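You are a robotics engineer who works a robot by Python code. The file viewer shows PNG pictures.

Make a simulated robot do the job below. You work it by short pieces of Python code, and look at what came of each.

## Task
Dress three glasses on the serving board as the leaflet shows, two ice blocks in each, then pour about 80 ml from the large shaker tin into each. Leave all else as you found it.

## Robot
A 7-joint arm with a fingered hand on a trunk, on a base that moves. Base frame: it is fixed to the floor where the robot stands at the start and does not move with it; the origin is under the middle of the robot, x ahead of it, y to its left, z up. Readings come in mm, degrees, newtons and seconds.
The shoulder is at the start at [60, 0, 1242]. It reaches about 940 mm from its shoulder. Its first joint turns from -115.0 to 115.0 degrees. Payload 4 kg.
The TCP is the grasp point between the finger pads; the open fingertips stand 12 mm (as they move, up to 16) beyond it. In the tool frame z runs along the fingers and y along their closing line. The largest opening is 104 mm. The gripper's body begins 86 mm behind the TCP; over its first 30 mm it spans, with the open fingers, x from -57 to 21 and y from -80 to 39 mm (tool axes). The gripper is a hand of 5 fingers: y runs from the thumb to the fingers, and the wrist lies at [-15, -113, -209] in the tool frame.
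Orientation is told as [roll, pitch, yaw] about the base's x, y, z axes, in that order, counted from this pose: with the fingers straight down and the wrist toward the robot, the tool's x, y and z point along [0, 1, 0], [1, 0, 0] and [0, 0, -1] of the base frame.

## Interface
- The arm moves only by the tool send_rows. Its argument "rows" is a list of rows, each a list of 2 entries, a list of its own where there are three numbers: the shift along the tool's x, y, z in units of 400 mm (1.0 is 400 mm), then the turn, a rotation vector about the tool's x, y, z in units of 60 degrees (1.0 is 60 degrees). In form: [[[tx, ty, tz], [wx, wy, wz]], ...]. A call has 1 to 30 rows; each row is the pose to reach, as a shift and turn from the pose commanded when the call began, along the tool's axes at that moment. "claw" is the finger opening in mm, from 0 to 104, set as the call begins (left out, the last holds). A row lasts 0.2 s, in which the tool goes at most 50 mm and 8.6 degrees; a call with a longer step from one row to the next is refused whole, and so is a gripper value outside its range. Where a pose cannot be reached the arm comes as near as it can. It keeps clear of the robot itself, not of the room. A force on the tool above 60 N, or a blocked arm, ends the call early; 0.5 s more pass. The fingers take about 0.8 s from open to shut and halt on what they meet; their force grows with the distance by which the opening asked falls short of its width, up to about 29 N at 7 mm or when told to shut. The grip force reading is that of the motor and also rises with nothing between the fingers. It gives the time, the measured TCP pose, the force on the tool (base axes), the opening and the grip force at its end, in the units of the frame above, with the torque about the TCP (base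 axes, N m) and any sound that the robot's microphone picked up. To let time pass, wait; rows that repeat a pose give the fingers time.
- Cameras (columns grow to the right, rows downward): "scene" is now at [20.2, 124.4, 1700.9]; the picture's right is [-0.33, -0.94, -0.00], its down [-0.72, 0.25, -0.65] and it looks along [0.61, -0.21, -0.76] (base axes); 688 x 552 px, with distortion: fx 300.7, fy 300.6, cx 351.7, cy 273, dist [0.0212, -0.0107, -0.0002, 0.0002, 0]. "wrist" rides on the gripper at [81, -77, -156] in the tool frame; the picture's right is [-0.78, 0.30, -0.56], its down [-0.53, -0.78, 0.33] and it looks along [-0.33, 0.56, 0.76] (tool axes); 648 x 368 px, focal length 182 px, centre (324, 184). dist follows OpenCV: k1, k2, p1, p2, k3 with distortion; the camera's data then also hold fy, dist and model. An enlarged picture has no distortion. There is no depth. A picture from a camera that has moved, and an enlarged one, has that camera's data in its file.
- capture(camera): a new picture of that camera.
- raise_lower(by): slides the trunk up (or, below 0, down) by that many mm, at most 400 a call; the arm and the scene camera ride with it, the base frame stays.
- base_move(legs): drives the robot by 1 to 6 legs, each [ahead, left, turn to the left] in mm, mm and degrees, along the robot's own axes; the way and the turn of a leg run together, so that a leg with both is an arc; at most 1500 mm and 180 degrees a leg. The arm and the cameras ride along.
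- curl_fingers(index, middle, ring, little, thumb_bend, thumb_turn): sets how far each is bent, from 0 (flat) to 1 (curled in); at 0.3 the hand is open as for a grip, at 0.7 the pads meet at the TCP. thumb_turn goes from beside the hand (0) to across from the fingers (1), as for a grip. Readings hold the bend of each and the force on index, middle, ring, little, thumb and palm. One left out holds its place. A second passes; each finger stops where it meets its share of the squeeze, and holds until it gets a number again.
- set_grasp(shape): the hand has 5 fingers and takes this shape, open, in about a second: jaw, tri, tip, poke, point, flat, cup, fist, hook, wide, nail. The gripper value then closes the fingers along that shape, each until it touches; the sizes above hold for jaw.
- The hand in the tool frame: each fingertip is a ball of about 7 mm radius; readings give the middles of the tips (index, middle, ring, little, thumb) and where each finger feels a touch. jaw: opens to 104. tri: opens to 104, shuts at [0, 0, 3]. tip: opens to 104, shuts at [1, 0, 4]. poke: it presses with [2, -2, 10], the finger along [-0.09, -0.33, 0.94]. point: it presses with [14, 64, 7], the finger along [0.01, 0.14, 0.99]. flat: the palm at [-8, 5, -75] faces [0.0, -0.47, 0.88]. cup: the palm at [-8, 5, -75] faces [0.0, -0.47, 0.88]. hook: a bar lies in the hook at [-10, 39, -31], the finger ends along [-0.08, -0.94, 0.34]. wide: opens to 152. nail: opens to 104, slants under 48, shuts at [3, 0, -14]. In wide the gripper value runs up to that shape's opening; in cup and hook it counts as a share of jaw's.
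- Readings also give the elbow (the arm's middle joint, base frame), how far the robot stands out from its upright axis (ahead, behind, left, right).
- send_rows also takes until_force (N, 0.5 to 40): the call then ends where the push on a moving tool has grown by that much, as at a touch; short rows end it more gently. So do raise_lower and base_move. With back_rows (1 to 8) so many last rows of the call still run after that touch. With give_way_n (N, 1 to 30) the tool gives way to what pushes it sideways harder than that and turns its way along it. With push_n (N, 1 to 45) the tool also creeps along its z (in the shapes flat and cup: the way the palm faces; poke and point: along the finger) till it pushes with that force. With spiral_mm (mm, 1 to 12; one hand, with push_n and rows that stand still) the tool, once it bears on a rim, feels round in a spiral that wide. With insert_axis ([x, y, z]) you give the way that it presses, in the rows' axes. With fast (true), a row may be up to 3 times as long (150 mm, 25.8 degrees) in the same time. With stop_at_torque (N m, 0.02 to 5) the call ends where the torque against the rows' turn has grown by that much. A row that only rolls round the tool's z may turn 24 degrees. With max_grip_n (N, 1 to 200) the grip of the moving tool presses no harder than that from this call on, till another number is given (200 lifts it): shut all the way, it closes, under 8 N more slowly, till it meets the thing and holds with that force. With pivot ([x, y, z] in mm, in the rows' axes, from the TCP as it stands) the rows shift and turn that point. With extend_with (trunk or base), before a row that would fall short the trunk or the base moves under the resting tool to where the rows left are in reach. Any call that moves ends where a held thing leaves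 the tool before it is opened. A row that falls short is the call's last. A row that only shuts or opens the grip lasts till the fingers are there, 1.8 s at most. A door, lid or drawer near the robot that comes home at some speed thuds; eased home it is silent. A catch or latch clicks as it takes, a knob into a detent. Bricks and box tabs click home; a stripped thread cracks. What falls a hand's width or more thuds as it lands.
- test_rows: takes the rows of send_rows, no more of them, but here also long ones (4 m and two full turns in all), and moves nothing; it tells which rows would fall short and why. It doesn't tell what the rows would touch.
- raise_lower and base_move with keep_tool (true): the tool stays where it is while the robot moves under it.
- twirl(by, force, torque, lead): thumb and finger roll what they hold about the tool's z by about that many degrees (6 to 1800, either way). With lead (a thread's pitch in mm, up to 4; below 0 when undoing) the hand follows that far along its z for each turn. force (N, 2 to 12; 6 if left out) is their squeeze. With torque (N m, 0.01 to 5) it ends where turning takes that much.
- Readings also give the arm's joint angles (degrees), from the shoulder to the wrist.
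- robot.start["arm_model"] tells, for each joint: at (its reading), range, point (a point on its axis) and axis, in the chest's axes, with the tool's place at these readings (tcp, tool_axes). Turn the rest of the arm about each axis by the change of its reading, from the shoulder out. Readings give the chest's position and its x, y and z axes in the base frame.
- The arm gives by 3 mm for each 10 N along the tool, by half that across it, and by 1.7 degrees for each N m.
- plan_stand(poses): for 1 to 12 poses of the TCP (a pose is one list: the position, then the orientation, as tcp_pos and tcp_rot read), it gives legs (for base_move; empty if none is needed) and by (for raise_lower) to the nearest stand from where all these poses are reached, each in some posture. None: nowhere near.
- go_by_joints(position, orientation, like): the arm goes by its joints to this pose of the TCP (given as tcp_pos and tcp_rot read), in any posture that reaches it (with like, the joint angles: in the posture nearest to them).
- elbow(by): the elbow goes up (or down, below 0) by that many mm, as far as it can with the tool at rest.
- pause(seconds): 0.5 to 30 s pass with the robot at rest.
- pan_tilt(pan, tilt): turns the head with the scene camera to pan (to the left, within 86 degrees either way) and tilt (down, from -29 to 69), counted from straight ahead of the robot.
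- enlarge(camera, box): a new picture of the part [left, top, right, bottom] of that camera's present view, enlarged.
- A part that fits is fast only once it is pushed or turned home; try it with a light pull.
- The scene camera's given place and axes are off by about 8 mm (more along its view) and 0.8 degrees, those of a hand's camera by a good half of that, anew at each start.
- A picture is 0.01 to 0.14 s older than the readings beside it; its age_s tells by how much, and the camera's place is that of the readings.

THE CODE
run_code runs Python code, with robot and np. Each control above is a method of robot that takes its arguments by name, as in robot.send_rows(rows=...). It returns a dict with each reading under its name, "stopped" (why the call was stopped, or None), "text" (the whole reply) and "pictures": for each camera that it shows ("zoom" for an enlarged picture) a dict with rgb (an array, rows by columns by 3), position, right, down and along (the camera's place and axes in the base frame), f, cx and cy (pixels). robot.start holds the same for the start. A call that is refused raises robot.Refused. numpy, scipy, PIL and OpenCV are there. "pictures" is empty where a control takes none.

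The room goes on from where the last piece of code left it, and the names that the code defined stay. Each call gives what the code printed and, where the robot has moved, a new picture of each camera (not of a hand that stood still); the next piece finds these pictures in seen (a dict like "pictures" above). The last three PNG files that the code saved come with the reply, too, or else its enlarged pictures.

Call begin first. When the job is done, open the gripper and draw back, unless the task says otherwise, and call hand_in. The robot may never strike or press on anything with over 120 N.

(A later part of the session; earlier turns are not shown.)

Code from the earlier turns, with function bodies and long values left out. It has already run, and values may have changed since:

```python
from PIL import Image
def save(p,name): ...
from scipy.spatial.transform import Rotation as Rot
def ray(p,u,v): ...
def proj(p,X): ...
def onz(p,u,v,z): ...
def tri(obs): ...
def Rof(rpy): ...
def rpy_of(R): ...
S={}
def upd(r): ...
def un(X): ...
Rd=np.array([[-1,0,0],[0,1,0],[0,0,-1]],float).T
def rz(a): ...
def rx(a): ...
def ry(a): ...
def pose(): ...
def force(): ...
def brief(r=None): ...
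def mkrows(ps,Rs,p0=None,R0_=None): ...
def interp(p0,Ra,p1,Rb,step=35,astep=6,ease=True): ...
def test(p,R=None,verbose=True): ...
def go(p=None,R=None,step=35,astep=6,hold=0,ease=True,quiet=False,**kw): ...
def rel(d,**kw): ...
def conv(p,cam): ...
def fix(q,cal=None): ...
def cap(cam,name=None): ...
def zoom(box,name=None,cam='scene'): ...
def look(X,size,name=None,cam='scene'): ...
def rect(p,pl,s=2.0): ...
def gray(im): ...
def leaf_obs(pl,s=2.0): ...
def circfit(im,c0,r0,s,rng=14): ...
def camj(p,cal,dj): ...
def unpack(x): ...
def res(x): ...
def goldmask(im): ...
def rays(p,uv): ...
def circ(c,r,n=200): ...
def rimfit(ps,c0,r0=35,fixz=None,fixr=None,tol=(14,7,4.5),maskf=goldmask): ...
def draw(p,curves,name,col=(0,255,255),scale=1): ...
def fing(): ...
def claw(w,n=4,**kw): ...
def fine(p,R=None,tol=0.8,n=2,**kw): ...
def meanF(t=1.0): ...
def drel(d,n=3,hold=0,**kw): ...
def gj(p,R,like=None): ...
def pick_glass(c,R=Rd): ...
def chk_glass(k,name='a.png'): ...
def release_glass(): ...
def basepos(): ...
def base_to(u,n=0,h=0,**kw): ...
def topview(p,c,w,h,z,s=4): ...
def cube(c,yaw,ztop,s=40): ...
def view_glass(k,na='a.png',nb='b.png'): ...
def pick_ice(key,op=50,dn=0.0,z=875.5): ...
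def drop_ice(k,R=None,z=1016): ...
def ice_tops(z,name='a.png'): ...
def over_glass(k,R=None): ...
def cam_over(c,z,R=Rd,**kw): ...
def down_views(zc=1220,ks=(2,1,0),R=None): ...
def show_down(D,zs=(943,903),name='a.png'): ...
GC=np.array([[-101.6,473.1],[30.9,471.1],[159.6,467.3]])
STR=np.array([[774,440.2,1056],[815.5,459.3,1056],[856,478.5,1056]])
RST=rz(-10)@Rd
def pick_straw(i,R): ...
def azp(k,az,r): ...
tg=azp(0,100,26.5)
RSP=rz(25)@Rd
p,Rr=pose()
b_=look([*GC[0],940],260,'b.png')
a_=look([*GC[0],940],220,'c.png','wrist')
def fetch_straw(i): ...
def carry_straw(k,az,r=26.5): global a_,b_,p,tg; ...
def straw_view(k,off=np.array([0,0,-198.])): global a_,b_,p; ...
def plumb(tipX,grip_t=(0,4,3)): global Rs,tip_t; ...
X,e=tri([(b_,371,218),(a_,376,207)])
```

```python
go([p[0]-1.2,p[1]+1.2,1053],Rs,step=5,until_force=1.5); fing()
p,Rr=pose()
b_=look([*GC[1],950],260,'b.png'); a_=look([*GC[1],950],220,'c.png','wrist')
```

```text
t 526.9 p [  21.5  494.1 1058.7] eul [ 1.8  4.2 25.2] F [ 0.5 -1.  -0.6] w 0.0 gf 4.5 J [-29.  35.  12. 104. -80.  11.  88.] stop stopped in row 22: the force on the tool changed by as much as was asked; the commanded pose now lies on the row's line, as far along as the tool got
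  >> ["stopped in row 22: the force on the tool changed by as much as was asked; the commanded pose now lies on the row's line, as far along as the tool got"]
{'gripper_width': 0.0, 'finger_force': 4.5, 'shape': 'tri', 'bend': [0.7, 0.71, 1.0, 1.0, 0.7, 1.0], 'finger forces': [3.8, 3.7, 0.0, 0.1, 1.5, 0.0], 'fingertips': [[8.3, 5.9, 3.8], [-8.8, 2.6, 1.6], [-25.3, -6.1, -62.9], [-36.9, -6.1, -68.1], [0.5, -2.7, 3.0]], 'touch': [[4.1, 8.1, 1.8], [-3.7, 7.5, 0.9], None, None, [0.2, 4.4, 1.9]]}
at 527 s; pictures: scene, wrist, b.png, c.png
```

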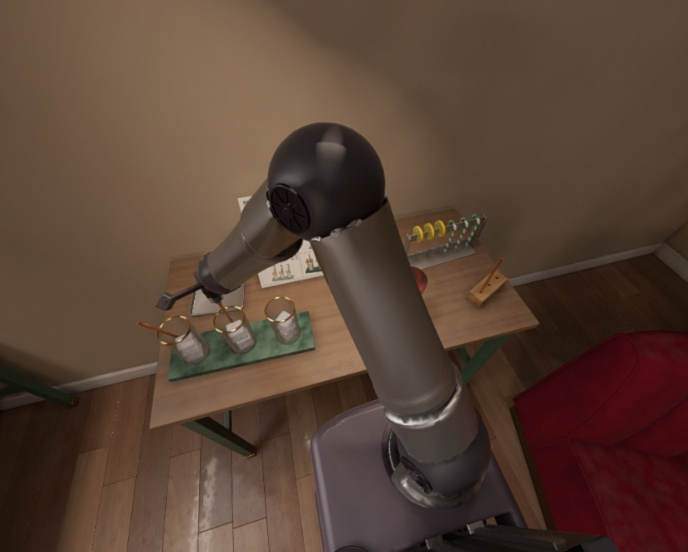

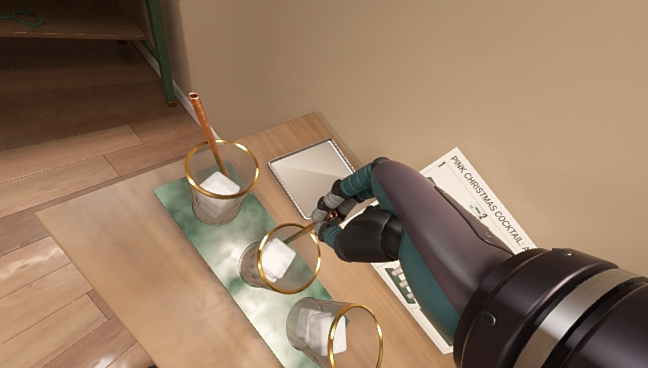

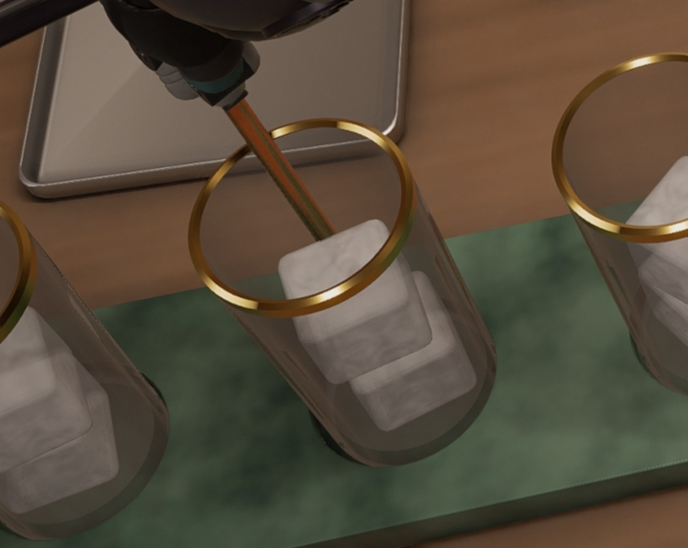

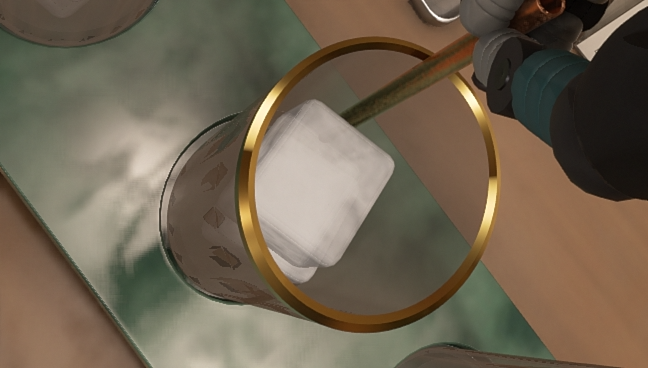

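```python
drel([16,3,-0.5],5,1)
claw(14,4); claw(34,3); drel([0,0,40],5)
b0=look([*GC[1],960],300,'b.png','wrist')
fetch_straw(0)
Image.fromarray(b0['rgb']).save('a.png')
carry_straw(2,122,27)
```

```text
t 528.4 p [  38.   498.2 1058.1] eul [ 1.8  4.2 25.2] F [0.4 0.5 0.1] w 0.0 gf 3.9 J [-28.  35.  10. 105. -82.   8.  89.] stop None
t 534.2 p [  38.9  498.3 1098.6] eul [ 1.8  4.2 25.2] F [-0.1 -0.9 -0.2] w 34.8 gf 0.0 J [-18.  31.  24. 104. -66.  16.  70.] stop None
t 538.4 p [ 402.3  557.3 1168.6] eul [-0.2  0.2 -0.2] F [0.  0.3 0.6] w 34.0 gf 0.0 J [ 44.  21.  45. 108. -30.  22.  18.] stop None heard:thud
  !! off by 3.8 0.3
  >> ['heard: thud']
t 545.4 p [ 772.6  440.3 1084.3] eul [ -0.5  -0.1 -10. ] F [-0.6  0.1 -0.8] w 34.0 gf 0.1 J [ 92.  51.  55.  93. -28.  27. -28.] stop None
t 548.5 p [ 773.6  439.1 1043.8] eul [  0.3   0.  -10. ] F [0.  0.  0.7] w 34.0 gf 0.1 J [ 92.  55.  53.  94. -31.  22. -28.] stop None
{'gripper_width': 0.0, 'finger_force': 3.8, 'shape': 'tri', 'bend': [0.71, 0.71, 1.0, 1.0, 0.68, 1.0], 'finger forces': [5.4, 5.3, 0.0, 0.0, 4.6, 0.0], 'fingertips': [[7.4, -1.8, 3.1], [-9.4, 4.0, 3.6], [-25.5, -6.0, -61.9], [-35.9, -6.2, -68.0], [-1.0, -11.0, 2.8]], 'touch': [[2.1, -0.9, -0.4], [-5.1, 2.1, 4.8], None, None, [-1.2, -4.8, 3.3]]}
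t 554.7 p [ 772.9  439.5 1103.9] eul [ 0.4  0.  -9.9] F [-0.2  0.5 -0.1] w 0.0 gf 5.8 J [ 94.  50.  58.  93. -28.  29. -28.] stop None
{'gripper_width': 0.0, 'finger_force': 5.8, 'shape': 'tri', 'bend': [0.71, 0.71, 1.0, 1.0, 0.68, 1.0], 'finger forces': [1.9, 2.5, 0.1, 0.0, 2.1, 0.1], 'fingertips': [[7.4, -1.2, 3.8], [-8.7, 1.0, 3.3], [-26.1, -5.1, -63.3], [-36.4, -5.7, -69.2], [1.4, -6.2, 0.8]], 'touch': [[5.0, 3.8, 3.2], [-3.3, 3.1, 1.2], None, None, [0.0, -0.1, 0.5]]}
t 556.0 p [ 772.1  440.8 1132.5] eul [ 0.4  0.  -9.9] F [ 0.3 -0.1 -0.3] w 0.0 gf 6.2 J [ 96.  47.  60.  92. -26.  32. -28.] stop None
t 566.5 p [ 145.8  487.7 1257.4] eul [-0.1 -0.1 25.4] F [ 0.2  0.3 -0.2] w 0.0 gf 6.3 J [ 33.  15.  69. 103. -29.  37.  23.] stop None
  !! off by 3.7 0.4
t 569.3 p [ 145.1  490.4 1221.2] eul [ 0.2 -0.1 25.3] F [1.1 0.6 0.2] w 0.0 gf 5.6 J [ 28.  18.  64. 107. -36.  31.  29.] stop None
at 570 s; pictures: scene, wrist, a.png, c.png, b.png
```

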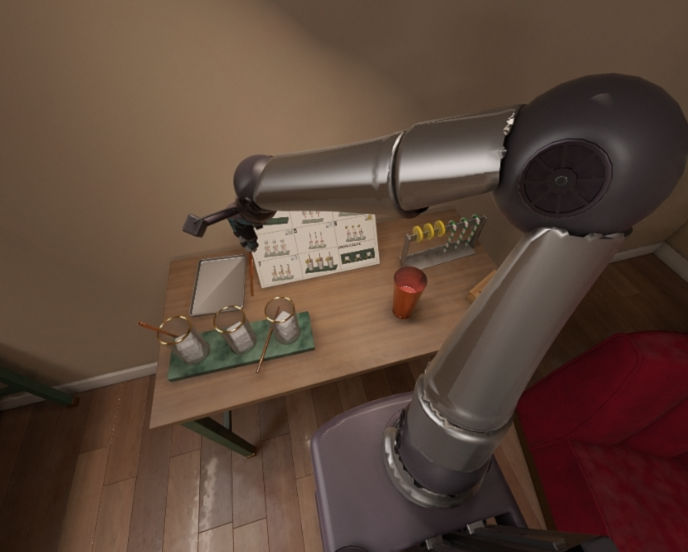

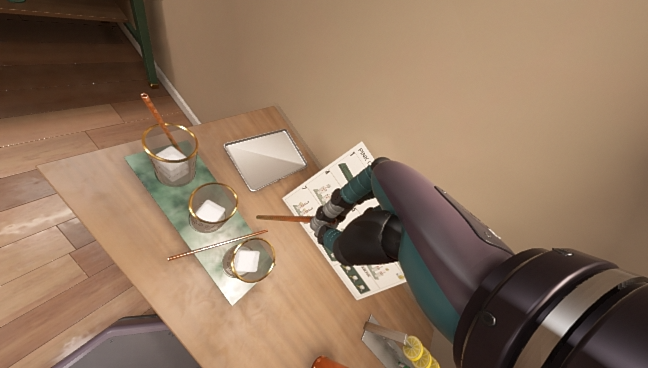

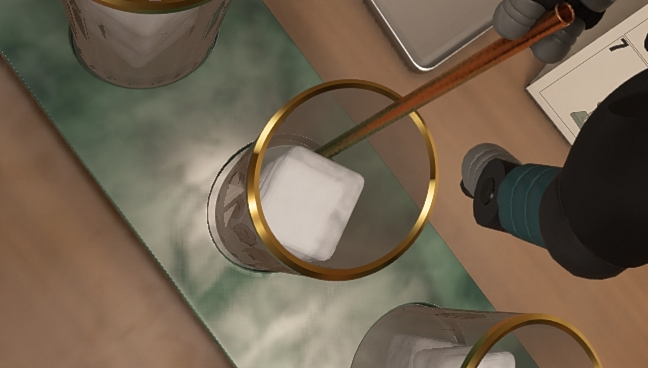

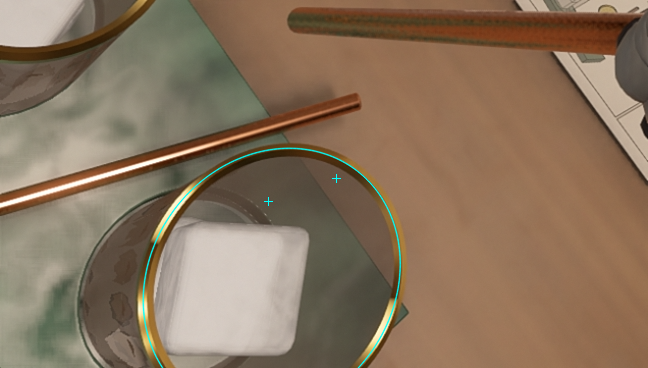

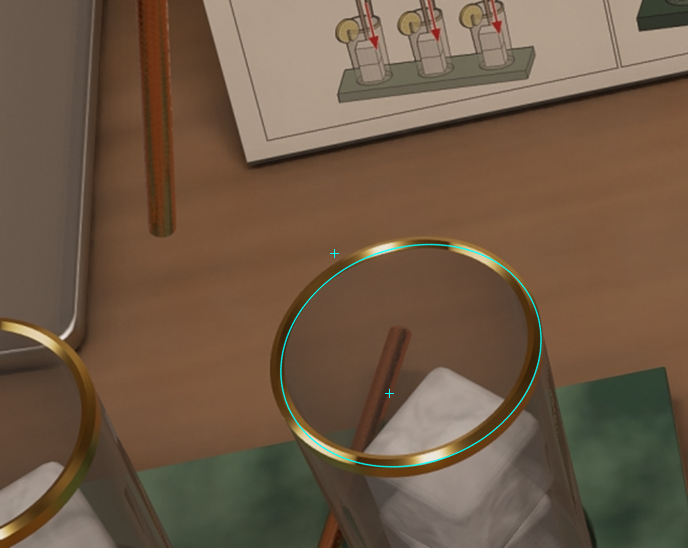

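```python
X,e=tri([(b_,162,229),(a_,298,19)]); print(X,e,X-p); fing()
plumb(X,(0,3,2))
fine(np.array([*tg,1025])-Rs@tip_t,Rs,step=8,astep=2)
upd(robot.pause(seconds=0.6))
straw_view(2,pose()[1]@tip_t)
```

```text
[  98.6  507.  1029.7] [0.4 0.4] [ -46.1   16.6 -191.5]
{'gripper_width': 0.0, 'finger_force': 5.9, 'shape': 'tri', 'bend': [0.72, 0.71, 1.0, 1.0, 0.72, 1.0], 'finger forces': [0.2, 4.4, 0.1, 0.0, 0.0, 0.0], 'fingertips': [[8.4, -2.3, 2.9], [-8.7, 1.0, 3.3], [-25.2, -4.6, -64.5], [-37.3, -6.0, -70.0], [-0.7, -4.6, 1.1]], 'touch': [None, [-2.9, 4.3, 0.2], None, None, None]}
tip in tool [ 34.6  34.  191.6] tilt 13.9
t 574.6 p [ 146.   487.3 1223.1] eul [ -9.1 -10.5  26.2] F [ 0.4 -0.6 -0.2] w 0.0 gf 6.3 J [ 14.  21.  57.  99. -44.  50.  32.] stop None
at 575 s; pictures: scene, wrist, c.png, b.png
```

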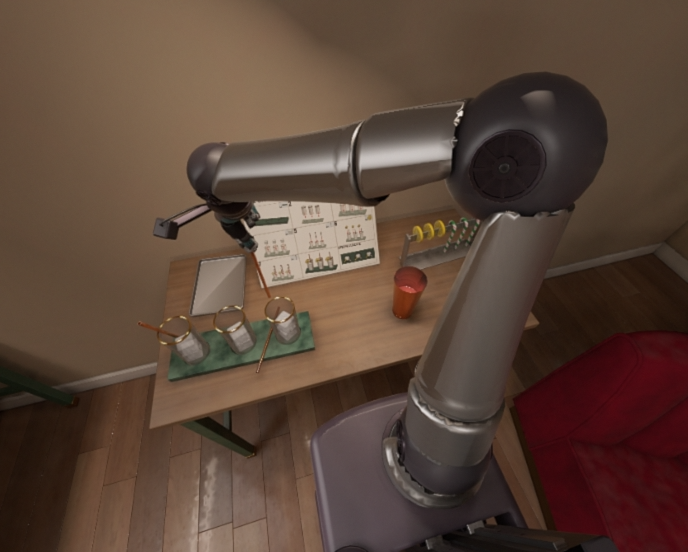

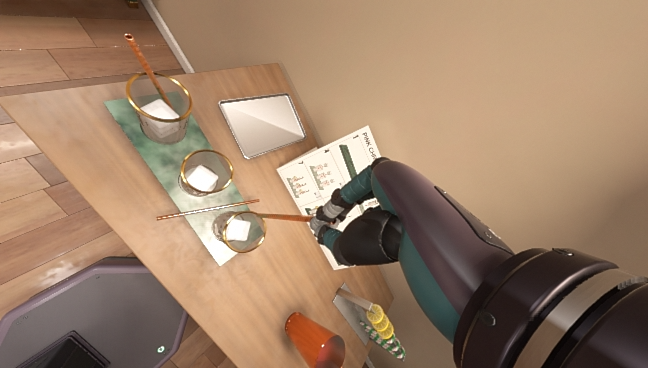

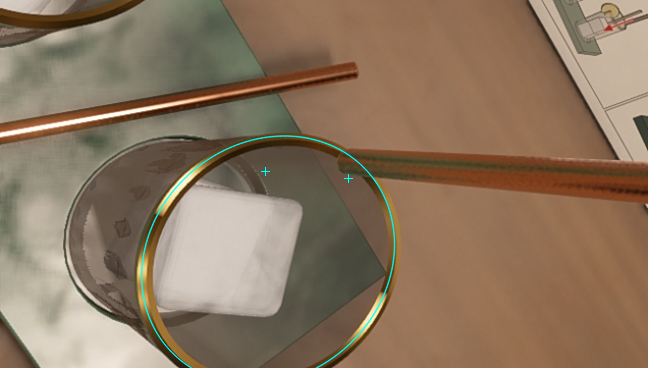

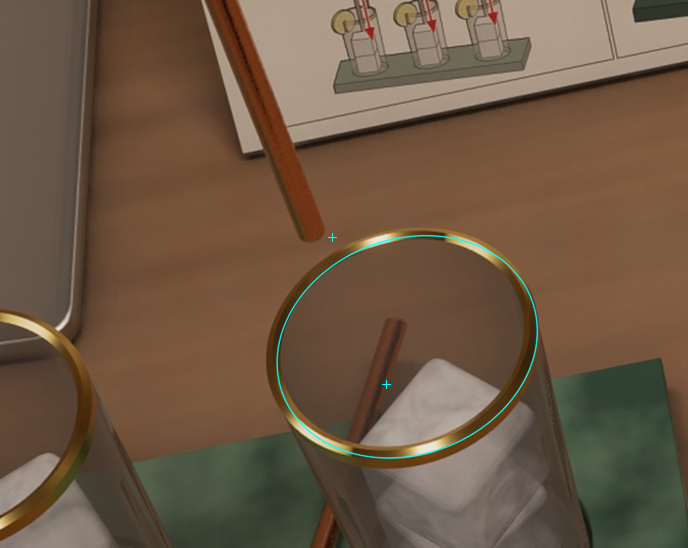

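```python
X,e=tri([(b_,313,235),(a_,346,162)]); print(X,e,X-p)
tip_t=pose()[1].T@(X-p)
tg=azp(2,126,26.5)
go(np.array([*tg,1015])-Rs@tip_t,Rs,step=5)
fine(np.array([*tg,957])-Rs@tip_t,Rs,step=8)
straw_view(2,pose()[1]@tip_t); fing()
```

```text
[ 140.7  492.6 1026.6] [0.2 0.2] [  -5.3    5.2 -196.6]
t 576.6 p [ 148.9  484.  1210.8] eul [ -9.6 -10.3  26.5] F [ 0.2  0.5 -0.1] w 0.0 gf 6.6 J [ 14.  22.  57. 100. -44.  48.  32.] stop None
t 580.2 p [ 149.8  484.6 1153.8] eul [ -9.3 -10.   26.4] F [-0.7 -0.1 -0.4] w 0.0 gf 6.3 J [ 10.  26.  51. 105. -53.  41.  41.] stop None
{'gripper_width': 0.0, 'finger_force': 6.3, 'shape': 'tri', 'bend': [0.72, 0.71, 1.0, 1.0, 0.72, 1.0], 'finger forces': [0.2, 4.5, 0.1, 0.0, 0.1, 0.0], 'fingertips': [[8.1, -1.7, 3.4], [-8.7, 1.0, 3.3], [-25.2, -4.6, -64.5], [-37.3, -6.0, -70.0], [-0.7, -4.6, 1.1]], 'touch': [None, [-3.5, 3.9, 0.2], None, None, None]}
at 580 s; pictures: scene, wrist, c.png, b.png
```

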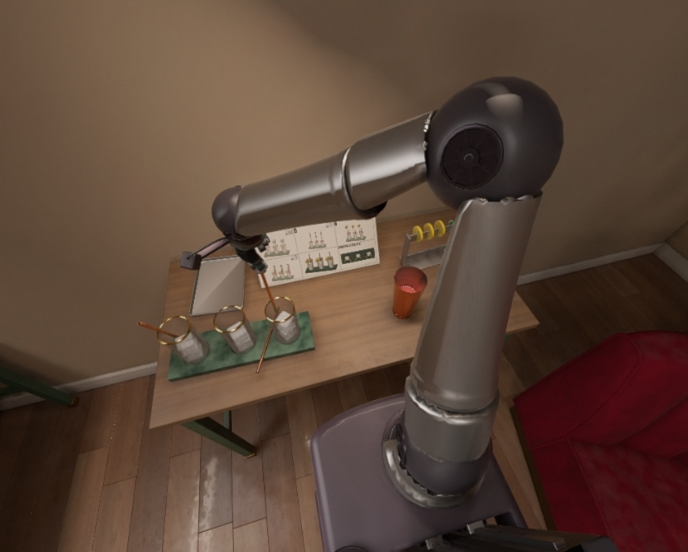

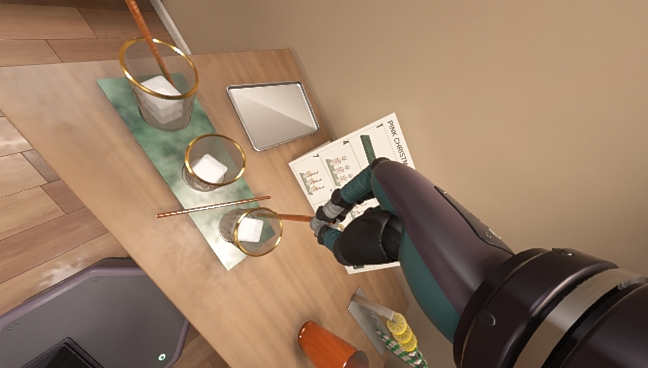

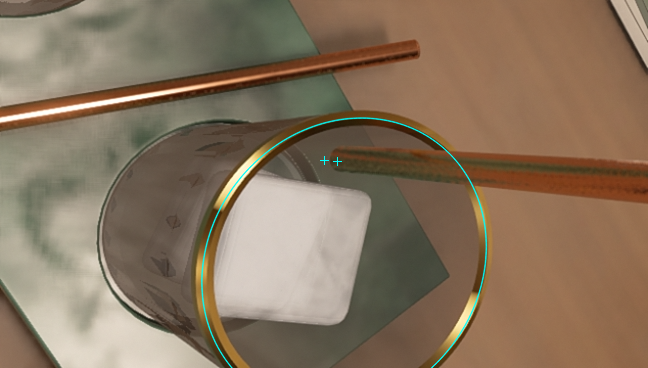

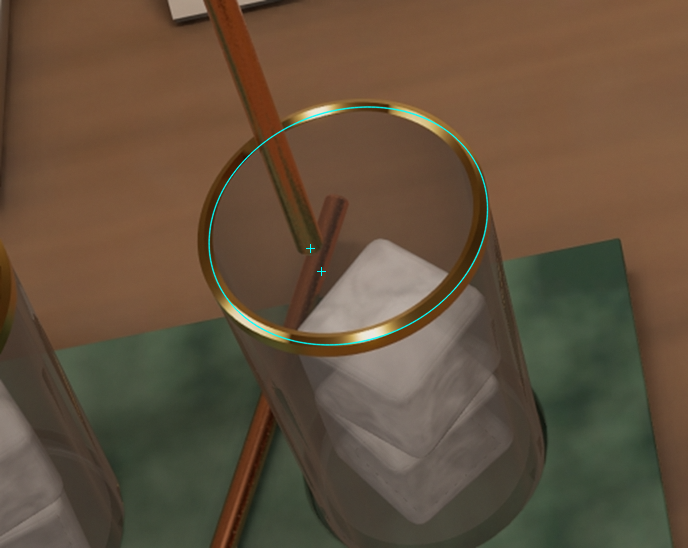

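```python
go([p[0],p[1],1054],Rs,step=5,until_force=1.5); fing()
p,Rr=pose()
if p[2]<1068:
    drel([6,3,0.5],3)
    upd(robot.curl_fingers(index=0.35)); fing()
    upd(robot.curl_fingers(middle=0.55,thumb_bend=0.5)); fing()
b_=look([*GC[2],980],260,'b.png'); a_=look([*GC[2],1020],260,'c.png','wrist')
```

```text
t 585.1 p [ 151.2  483.9 1058.7] eul [ -9.3 -10.   26.4] F [ 0.3  0.6 -1.2] w 0.0 gf 5.8 J [ -0.  34.  39. 110. -71.  32.  59.] stop stopped in row 22: the force on the tool changed by as much as was asked; the commanded pose now lies on the row's line, as far along as the tool got
  >> ["stopped in row 22: the force on the tool changed by as much as was asked; the commanded pose now lies on the row's line, as far along as the tool got"]
{'gripper_width': 0.0, 'finger_force': 5.8, 'shape': 'tri', 'bend': [0.72, 0.71, 1.0, 1.0, 0.72, 1.0], 'finger forces': [1.0, 5.5, 0.0, 0.0, 0.0, 0.1], 'fingertips': [[8.1, -1.7, 3.4], [-8.7, 1.0, 3.3], [-25.2, -4.6, -64.5], [-37.3, -6.0, -70.0], [-0.7, -4.6, 1.1]], 'touch': [[3.9, 5.6, -10.6], [-3.9, 3.8, -0.1], None, None, None]}
t 586.3 p [ 157.5  488.3 1060.6] eul [ -9.3 -10.   26.3] F [0.  0.  0.4] w 0.0 gf 4.4 J [  1.  34.  38. 110. -71.  32.  58.] stop None
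{'gripper_width': 0.0, 'finger_force': 8.2, 'shape': 'fingers', 'bend': [0.7, 0.7, 1.0, 1.0, 0.72, 1.0], 'finger forces': [7.9, 7.4, 0.0, 0.1, 0.0, 0.1], 'fingertips': [[7.8, 4.2, 3.6], [-8.7, 4.8, 5.3], [-24.9, -5.4, -63.4], [-37.7, -5.3, -68.1], [-0.4, -2.2, 0.7]], 'touch': [[5.2, 10.6, 4.4], [-3.8, 12.5, -1.7], None, None, None]}
{'gripper_width': 24.3, 'finger_force': 6.3, 'shape': 'fingers', 'bend': [0.63, 0.63, 1.0, 1.0, 0.65, 1.0], 'finger forces': [6.3, 5.9, 0.0, 0.0, 0.0, 0.0], 'fingertips': [[9.2, 12.5, 4.9], [-7.7, 15.4, 5.3], [-24.9, -5.4, -63.4], [-37.7, -5.3, -68.1], [-1.8, -24.6, 4.6]], 'touch': [[5.8, 19.7, 2.7], [-2.3, 20.8, -1.1], None, None, None]}
at 589 s; pictures: scene, wrist, b.png, c.png
```

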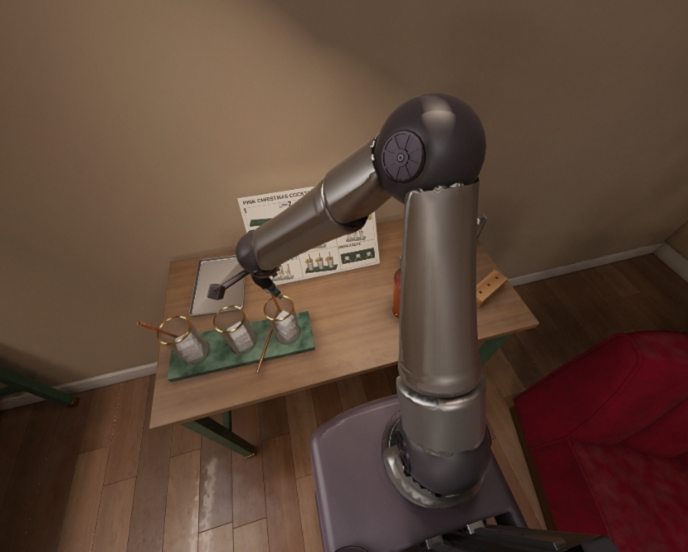

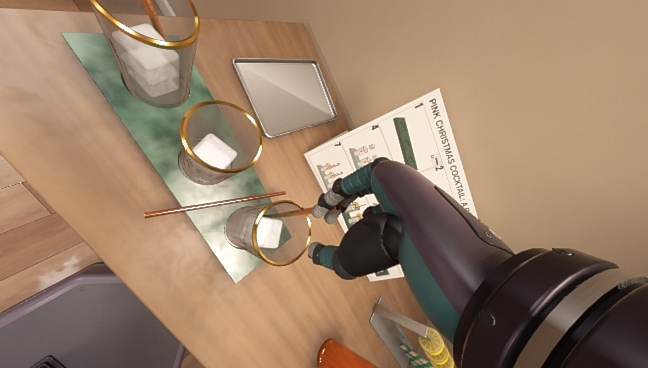

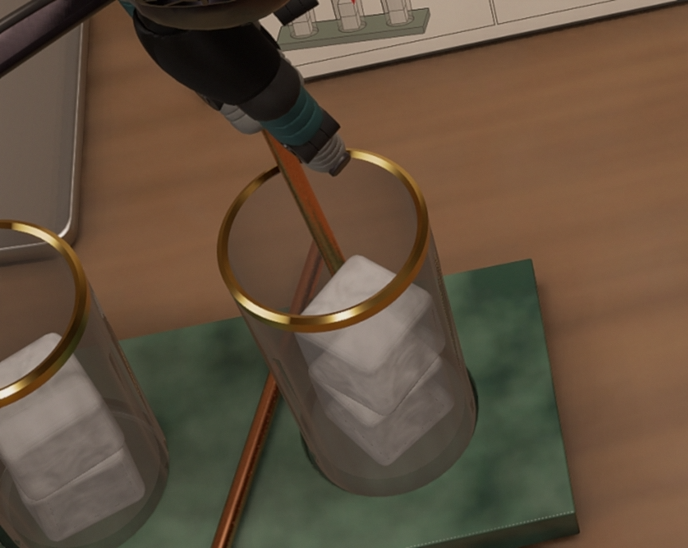

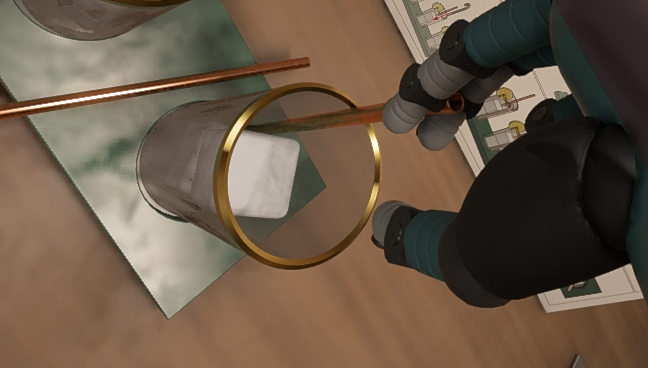

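```python
print(meanF(1.5)); print(S['wrist_torque']); fing()
b_=look([*GC[2],990],200,'b.png'); a_=look([*GC[2],1000],260,None,'wrist')
print(rimfit([a_,b_],[*GC[2],998.5],37.7), GC[2])
p,Rr=pose(); c_=look(p+Rr@np.array([0,15,0]),110,'c.png','wrist')
```

```text
[-0.1 -0.6  3. ]
[0.05, 0.05, -0.03]
{'gripper_width': 43.4, 'finger_force': 5.2, 'shape': 'fingers', 'bend': [0.54, 0.56, 1.0, 1.0, 0.51, 1.0], 'finger forces': [5.6, 5.2, 0.1, 0.0, 0.0, 0.0], 'fingertips': [[10.4, 23.2, 8.3], [-7.1, 25.3, 4.4], [-24.9, -5.4, -63.4], [-37.7, -5.3, -68.1], [-3.0, -33.8, 2.6]], 'touch': [[7.9, 30.7, 9.3], [-2.1, 31.4, -2.4], None, None, None]}
rim [ 155.2  477.5 1005.1   36.7] n [607, 614] rms 1.57
[ 155.2  477.5 1005.1   36.7] [159.6 467.3]
at 591 s; pictures: scene, wrist, b.png, c.png
```

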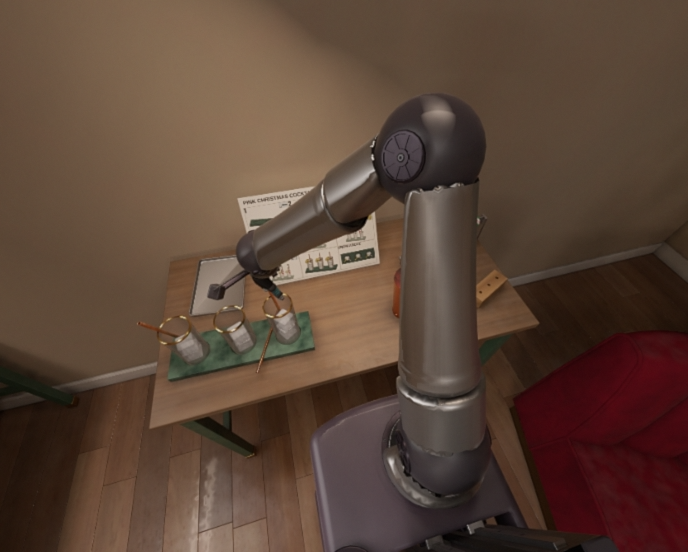

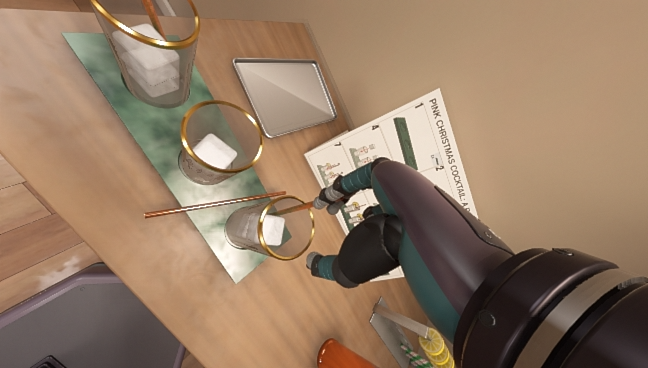

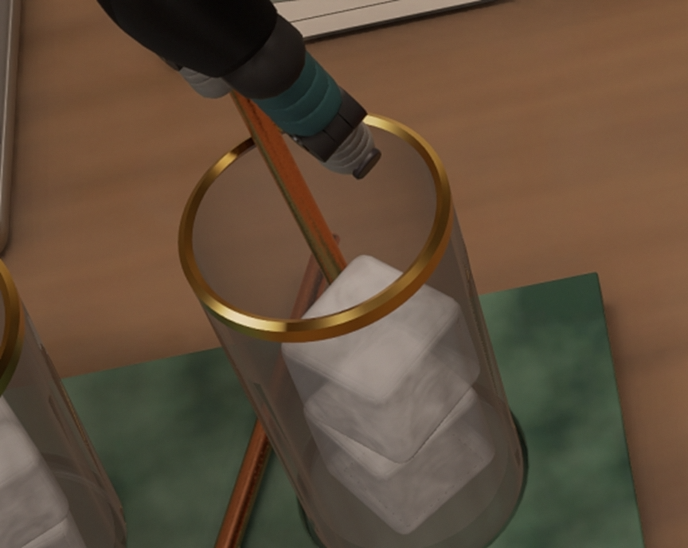

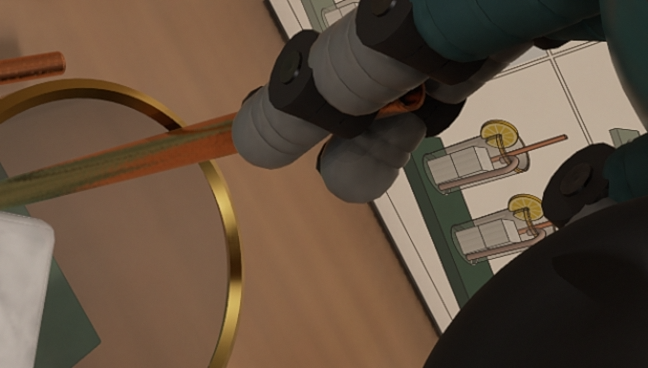

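```python
upd(robot.curl_fingers(index=0.56,middle=0.56)); fing(); print(force())
drel([7,-16,1],8,1); fing(); print(meanF(0.6))
b_=look([*GC[2],990],200,'b.png'); a_=look([*GC[2],1000],260,'c.png','wrist')
print(rimfit([a_,b_],[*GC[2],998.5],37.7), GC[2])
```

```text
{'gripper_width': 43.8, 'finger_force': 2.2, 'shape': 'fingers', 'bend': [0.54, 0.55, 1.0, 1.0, 0.51, 1.0], 'finger forces': [2.1, 1.8, 0.0, 0.0, 0.1, 0.0], 'fingertips': [[9.3, 23.8, 7.8], [-7.4, 25.8, 4.1], [-24.9, -5.4, -63.4], [-37.7, -5.3, -68.1], [-3.0, -32.7, 3.5]], 'touch': [[6.8, 31.6, 8.5], [-2.0, 31.9, -2.2], None, None, None]}
[-0.4 -0.4 -0.1]
t 593.8 p [ 163.   471.7 1060. ] eul [ -9.3 -10.1  26.4] F [-1.1 -0.3  0. ] w 44.1 gf 0.6 J [  1.  32.  38. 113. -72.  30.  61.] stop None
{'gripper_width': 44.1, 'finger_force': 0.6, 'shape': 'fingers', 'bend': [0.54, 0.55, 1.0, 1.0, 0.51, 1.0], 'finger forces': [0.2, 0.3, 0.0, 0.0, 0.0, 0.1], 'fingertips': [[8.6, 24.6, 7.1], [-9.8, 25.9, 4.2], [-24.9, -5.4, -63.4], [-37.7, -5.3, -68.1], [-3.0, -32.7, 3.5]]}
[-0.  -0.3  0.6]
rim [159.  469.5 998.7  37.7] n [618, 605] rms 1.64
[159.  469.5 998.7  37.7] [159.6 467.3]
at 594 s; pictures: scene, wrist, b.png, c.png
```

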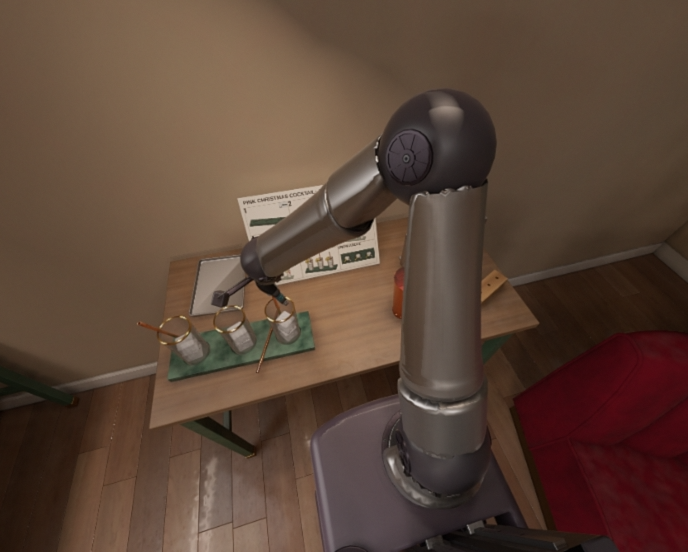

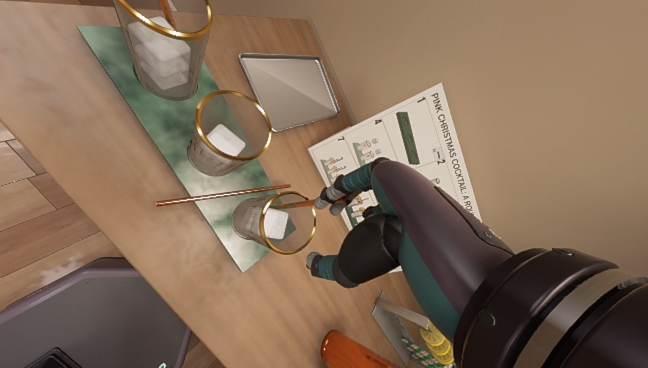

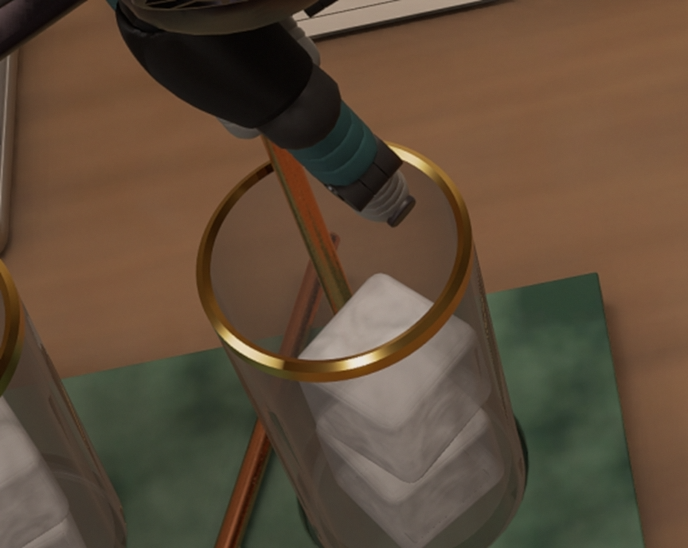

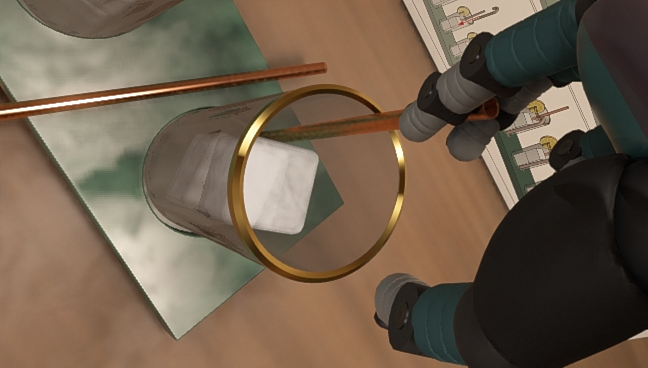

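```python
upd(robot.curl_fingers(middle=0.72)); upd(robot.pause(seconds=2)); fing()
a_=look([*GC[2],1030],220,'a.png','wrist')
Rr=pose()[1]; drel(Rr@np.array([5,-5,0])*[1,1,0]+[0,0,8],4,1); fing()
a_=look([*GC[2],1030],220,'c.png','wrist'); b_=look([*GC[2],1020],220,'b.png')
```

```text
{'gripper_width': 43.1, 'finger_force': 1.3, 'shape': 'fingers', 'bend': [0.54, 0.63, 1.0, 1.0, 0.51, 1.0], 'finger forces': [1.4, 1.2, 0.0, 0.1, 0.0, 0.1], 'fingertips': [[8.6, 21.8, 6.6], [-11.7, 16.3, 3.7], [-24.9, -5.4, -63.4], [-37.7, -5.3, -68.1], [-3.0, -32.7, 3.5]], 'touch': [[3.3, 28.6, -1.9], [-5.0, 30.1, -8.4], None, None, None]}
t 598.9 p [ 160.7  463.6 1068.7] eul [ -9.3 -10.1  26.4] F [ 0.7 -0.2 -0.5] w 43.6 gf 0.7 J [  1.  30.  39. 114. -70.  31.  60.] stop None
{'gripper_width': 43.6, 'finger_force': 0.7, 'shape': 'fingers', 'bend': [0.54, 0.63, 1.0, 1.0, 0.51, 1.0], 'finger forces': [1.1, 1.0, 0.0, 0.1, 0.0, 0.1], 'fingertips': [[7.9, 23.4, 7.0], [-11.7, 16.3, 3.7], [-24.9, -5.4, -63.4], [-37.7, -5.3, -68.1], [-3.0, -32.7, 3.5]], 'touch': [[2.8, 29.1, -1.7], [-5.2, 30.2, -7.3], None, None, None]}
at 599 s; pictures: scene, wrist, a.png, c.png, b.png
```

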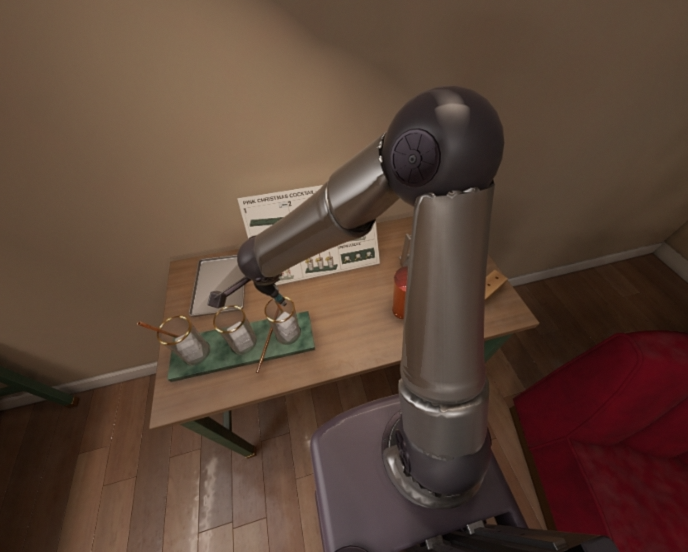

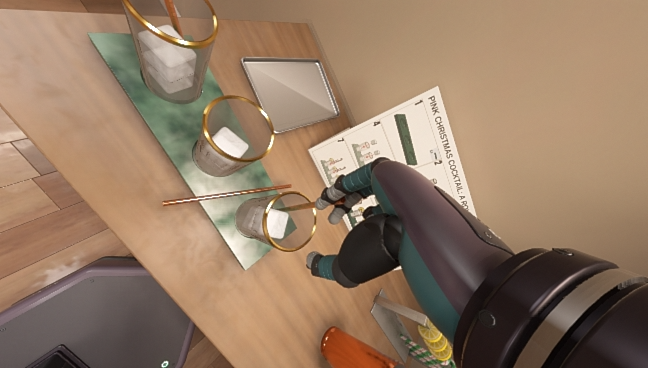

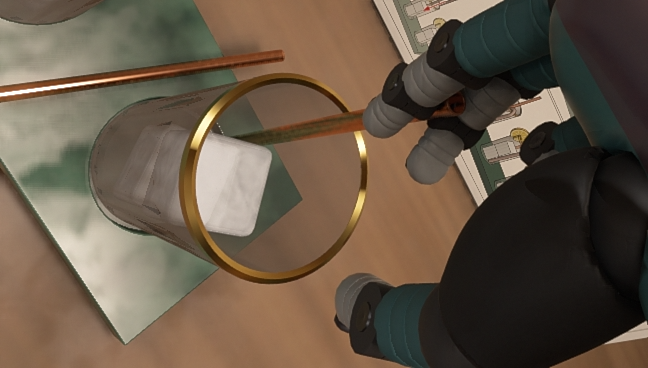

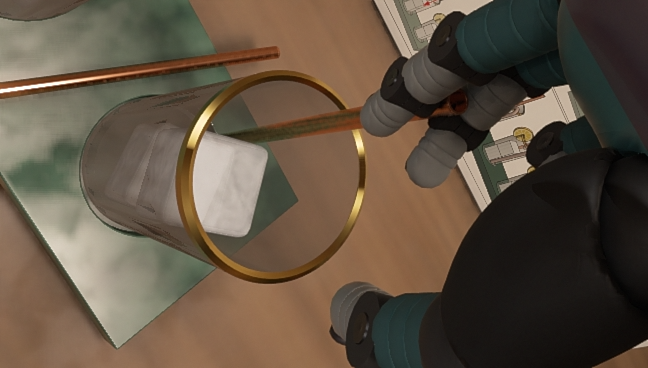

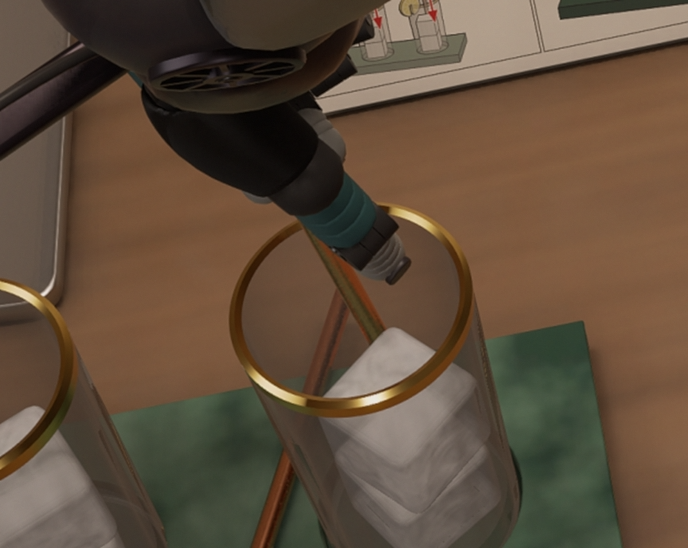

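```python
drel([0,1,-7],4,1,max_grip_n=30)
upd(robot.curl_fingers(index=0.47,middle=0.72)); fing(); print(force())
a_=look([*GC[2],1030],220,'c.png','wrist'); b_=look([*GC[2],1020],220,'b.png')
print(rimfit([a_,b_],[*GC[2],998.5],37.7), GC[2])
```

```text
t 600.0 p [ 158.9  466.2 1060.3] eul [ -9.3 -10.   26.4] F [ 0.7  0.5 -0.7] w 43.6 gf 1.0 J [ -0.  31.  38. 114. -72.  30.  61.] stop None
{'gripper_width': 52.2, 'finger_force': 0.4, 'shape': 'fingers', 'bend': [0.48, 0.72, 1.0, 1.0, 0.51, 1.0], 'finger forces': [0.8, 0.6, 0.0, 0.0, 0.0, 0.0], 'fingertips': [[9.2, 33.3, 7.1], [-9.7, 2.6, -0.6], [-24.9, -5.4, -63.4], [-37.7, -5.3, -68.1], [-3.0, -32.7, 3.5]], 'touch': [[5.9, 28.2, 8.1], [-3.8, 22.3, -12.9], None, None, None]}
[-0.2  0.7 -0.4]
rim [ 158.6  465.  1001.2   37.6] n [646, 620] rms 1.54
[ 158.6  465.  1001.2   37.6] [159.6 467.3]
at 601 s; pictures: scene, wrist, c.png, b.png
```

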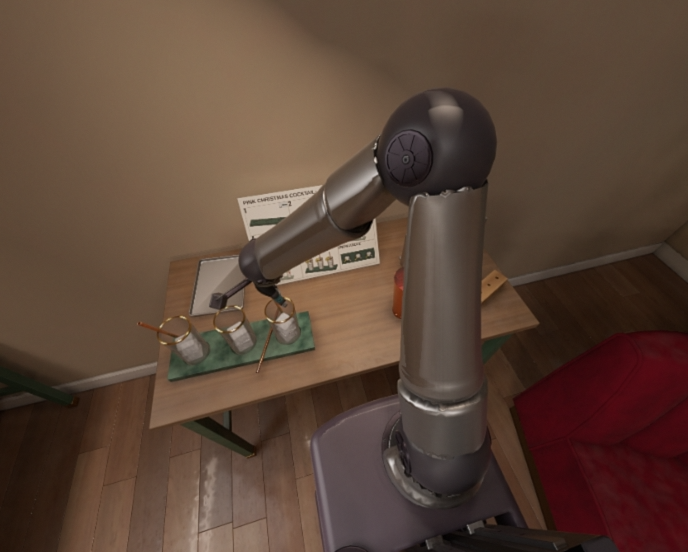

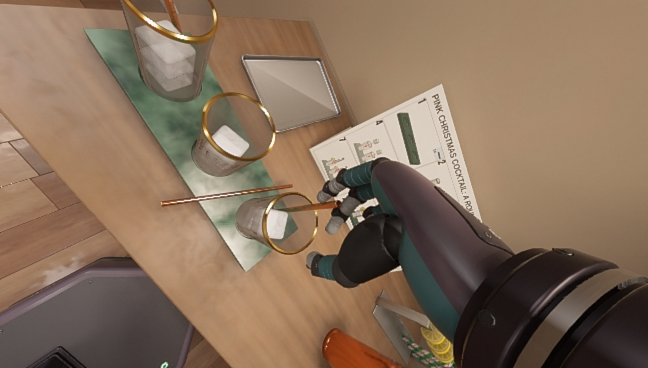

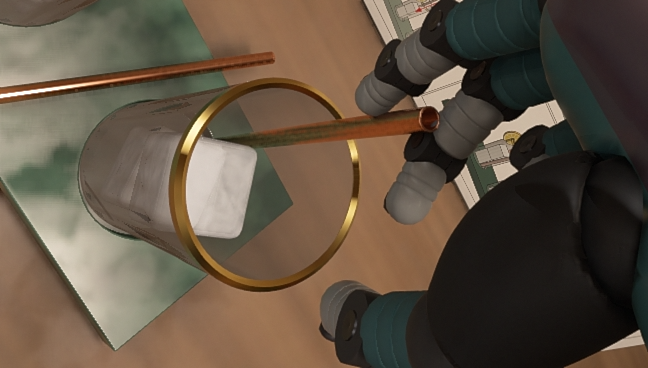

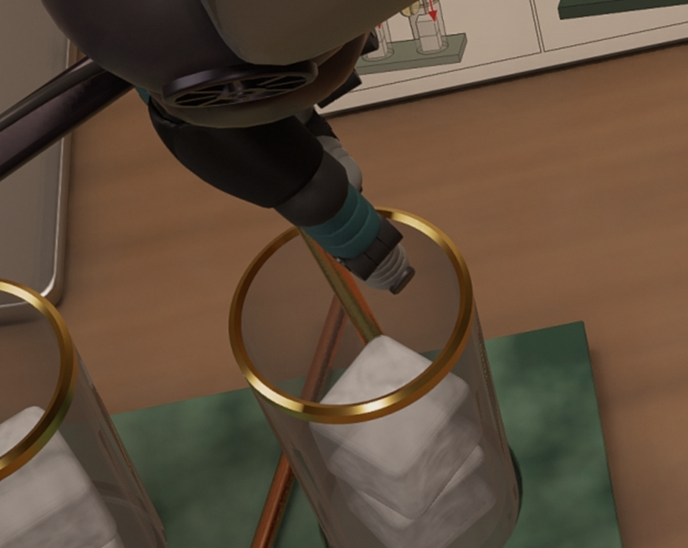

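```python
upd(robot.curl_fingers(index=0.33)); fing()
Rr=pose()[1]; drel(Rr@np.array([-2,2,0])*[1,1,0]+[0,0,10],4,1); fing()
a_=look([*GC[2],1030],220,'a.png','wrist')
drel([0,0,22],5,1); fing()
a_=look([*GC[2],1030],260,'c.png','wrist'); b_=look([*GC[2],1020],220,'b.png')
print(rimfit([a_,b_],[*GC[2],998.5],37.7), GC[2])
```

```text
{'gripper_width': 73.6, 'finger_force': 0.1, 'shape': 'fingers', 'bend': [0.33, 0.72, 1.0, 1.0, 0.51, 1.0], 'finger forces': [0.1, 0.0, 0.0, 0.0, 0.1, 0.0], 'fingertips': [[6.1, 54.1, 4.4], [-9.7, 2.6, -0.6], [-24.9, -5.4, -63.4], [-37.7, -5.3, -68.1], [-3.0, -32.7, 3.5]]}
t 604.1 p [ 160.3  468.4 1070.1] eul [ -9.3 -10.1  26.4] F [ 0.9 -0.8  0.5] w 72.4 gf 0.0 J [  1.  30.  39. 113. -69.  31.  58.] stop None
{'gripper_width': 72.4, 'finger_force': 0.0, 'shape': 'fingers', 'bend': [0.33, 0.72, 1.0, 1.0, 0.51, 1.0], 'finger forces': [0.0, 0.0, 0.0, 0.0, 0.1, 0.0], 'fingertips': [[6.1, 54.1, 4.4], [-9.7, 2.6, -0.6], [-24.9, -5.4, -63.4], [-37.7, -5.3, -68.1], [-3.0, -32.7, 3.5]]}
t 605.6 p [ 161.6  468.1 1093.9] eul [ -9.3 -10.1  26.4] F [ 0.1  0.1 -0.1] w 72.4 gf 0.0 J [  4.  28.  42. 113. -63.  33.  52.] stop None
{'gripper_width': 72.4, 'finger_force': 0.0, 'shape': 'fingers', 'bend': [0.33, 0.72, 1.0, 1.0, 0.51, 1.0], 'finger forces': [0.1, 0.0, 0.1, 0.1, 0.0, 0.1], 'fingertips': [[6.1, 54.1, 4.4], [-9.7, 2.6, -0.6], [-24.9, -5.4, -63.4], [-37.7, -5.3, -68.1], [-3.0, -32.7, 3.5]]}
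rim [ 158.4  466.4 1001.2   37.3] n [662, 648] rms 1.53
[ 158.4  466.4 1001.2   37.3] [159.6 467.3]
at 606 s; pictures: scene, wrist, a.png, c.png, b.png
```

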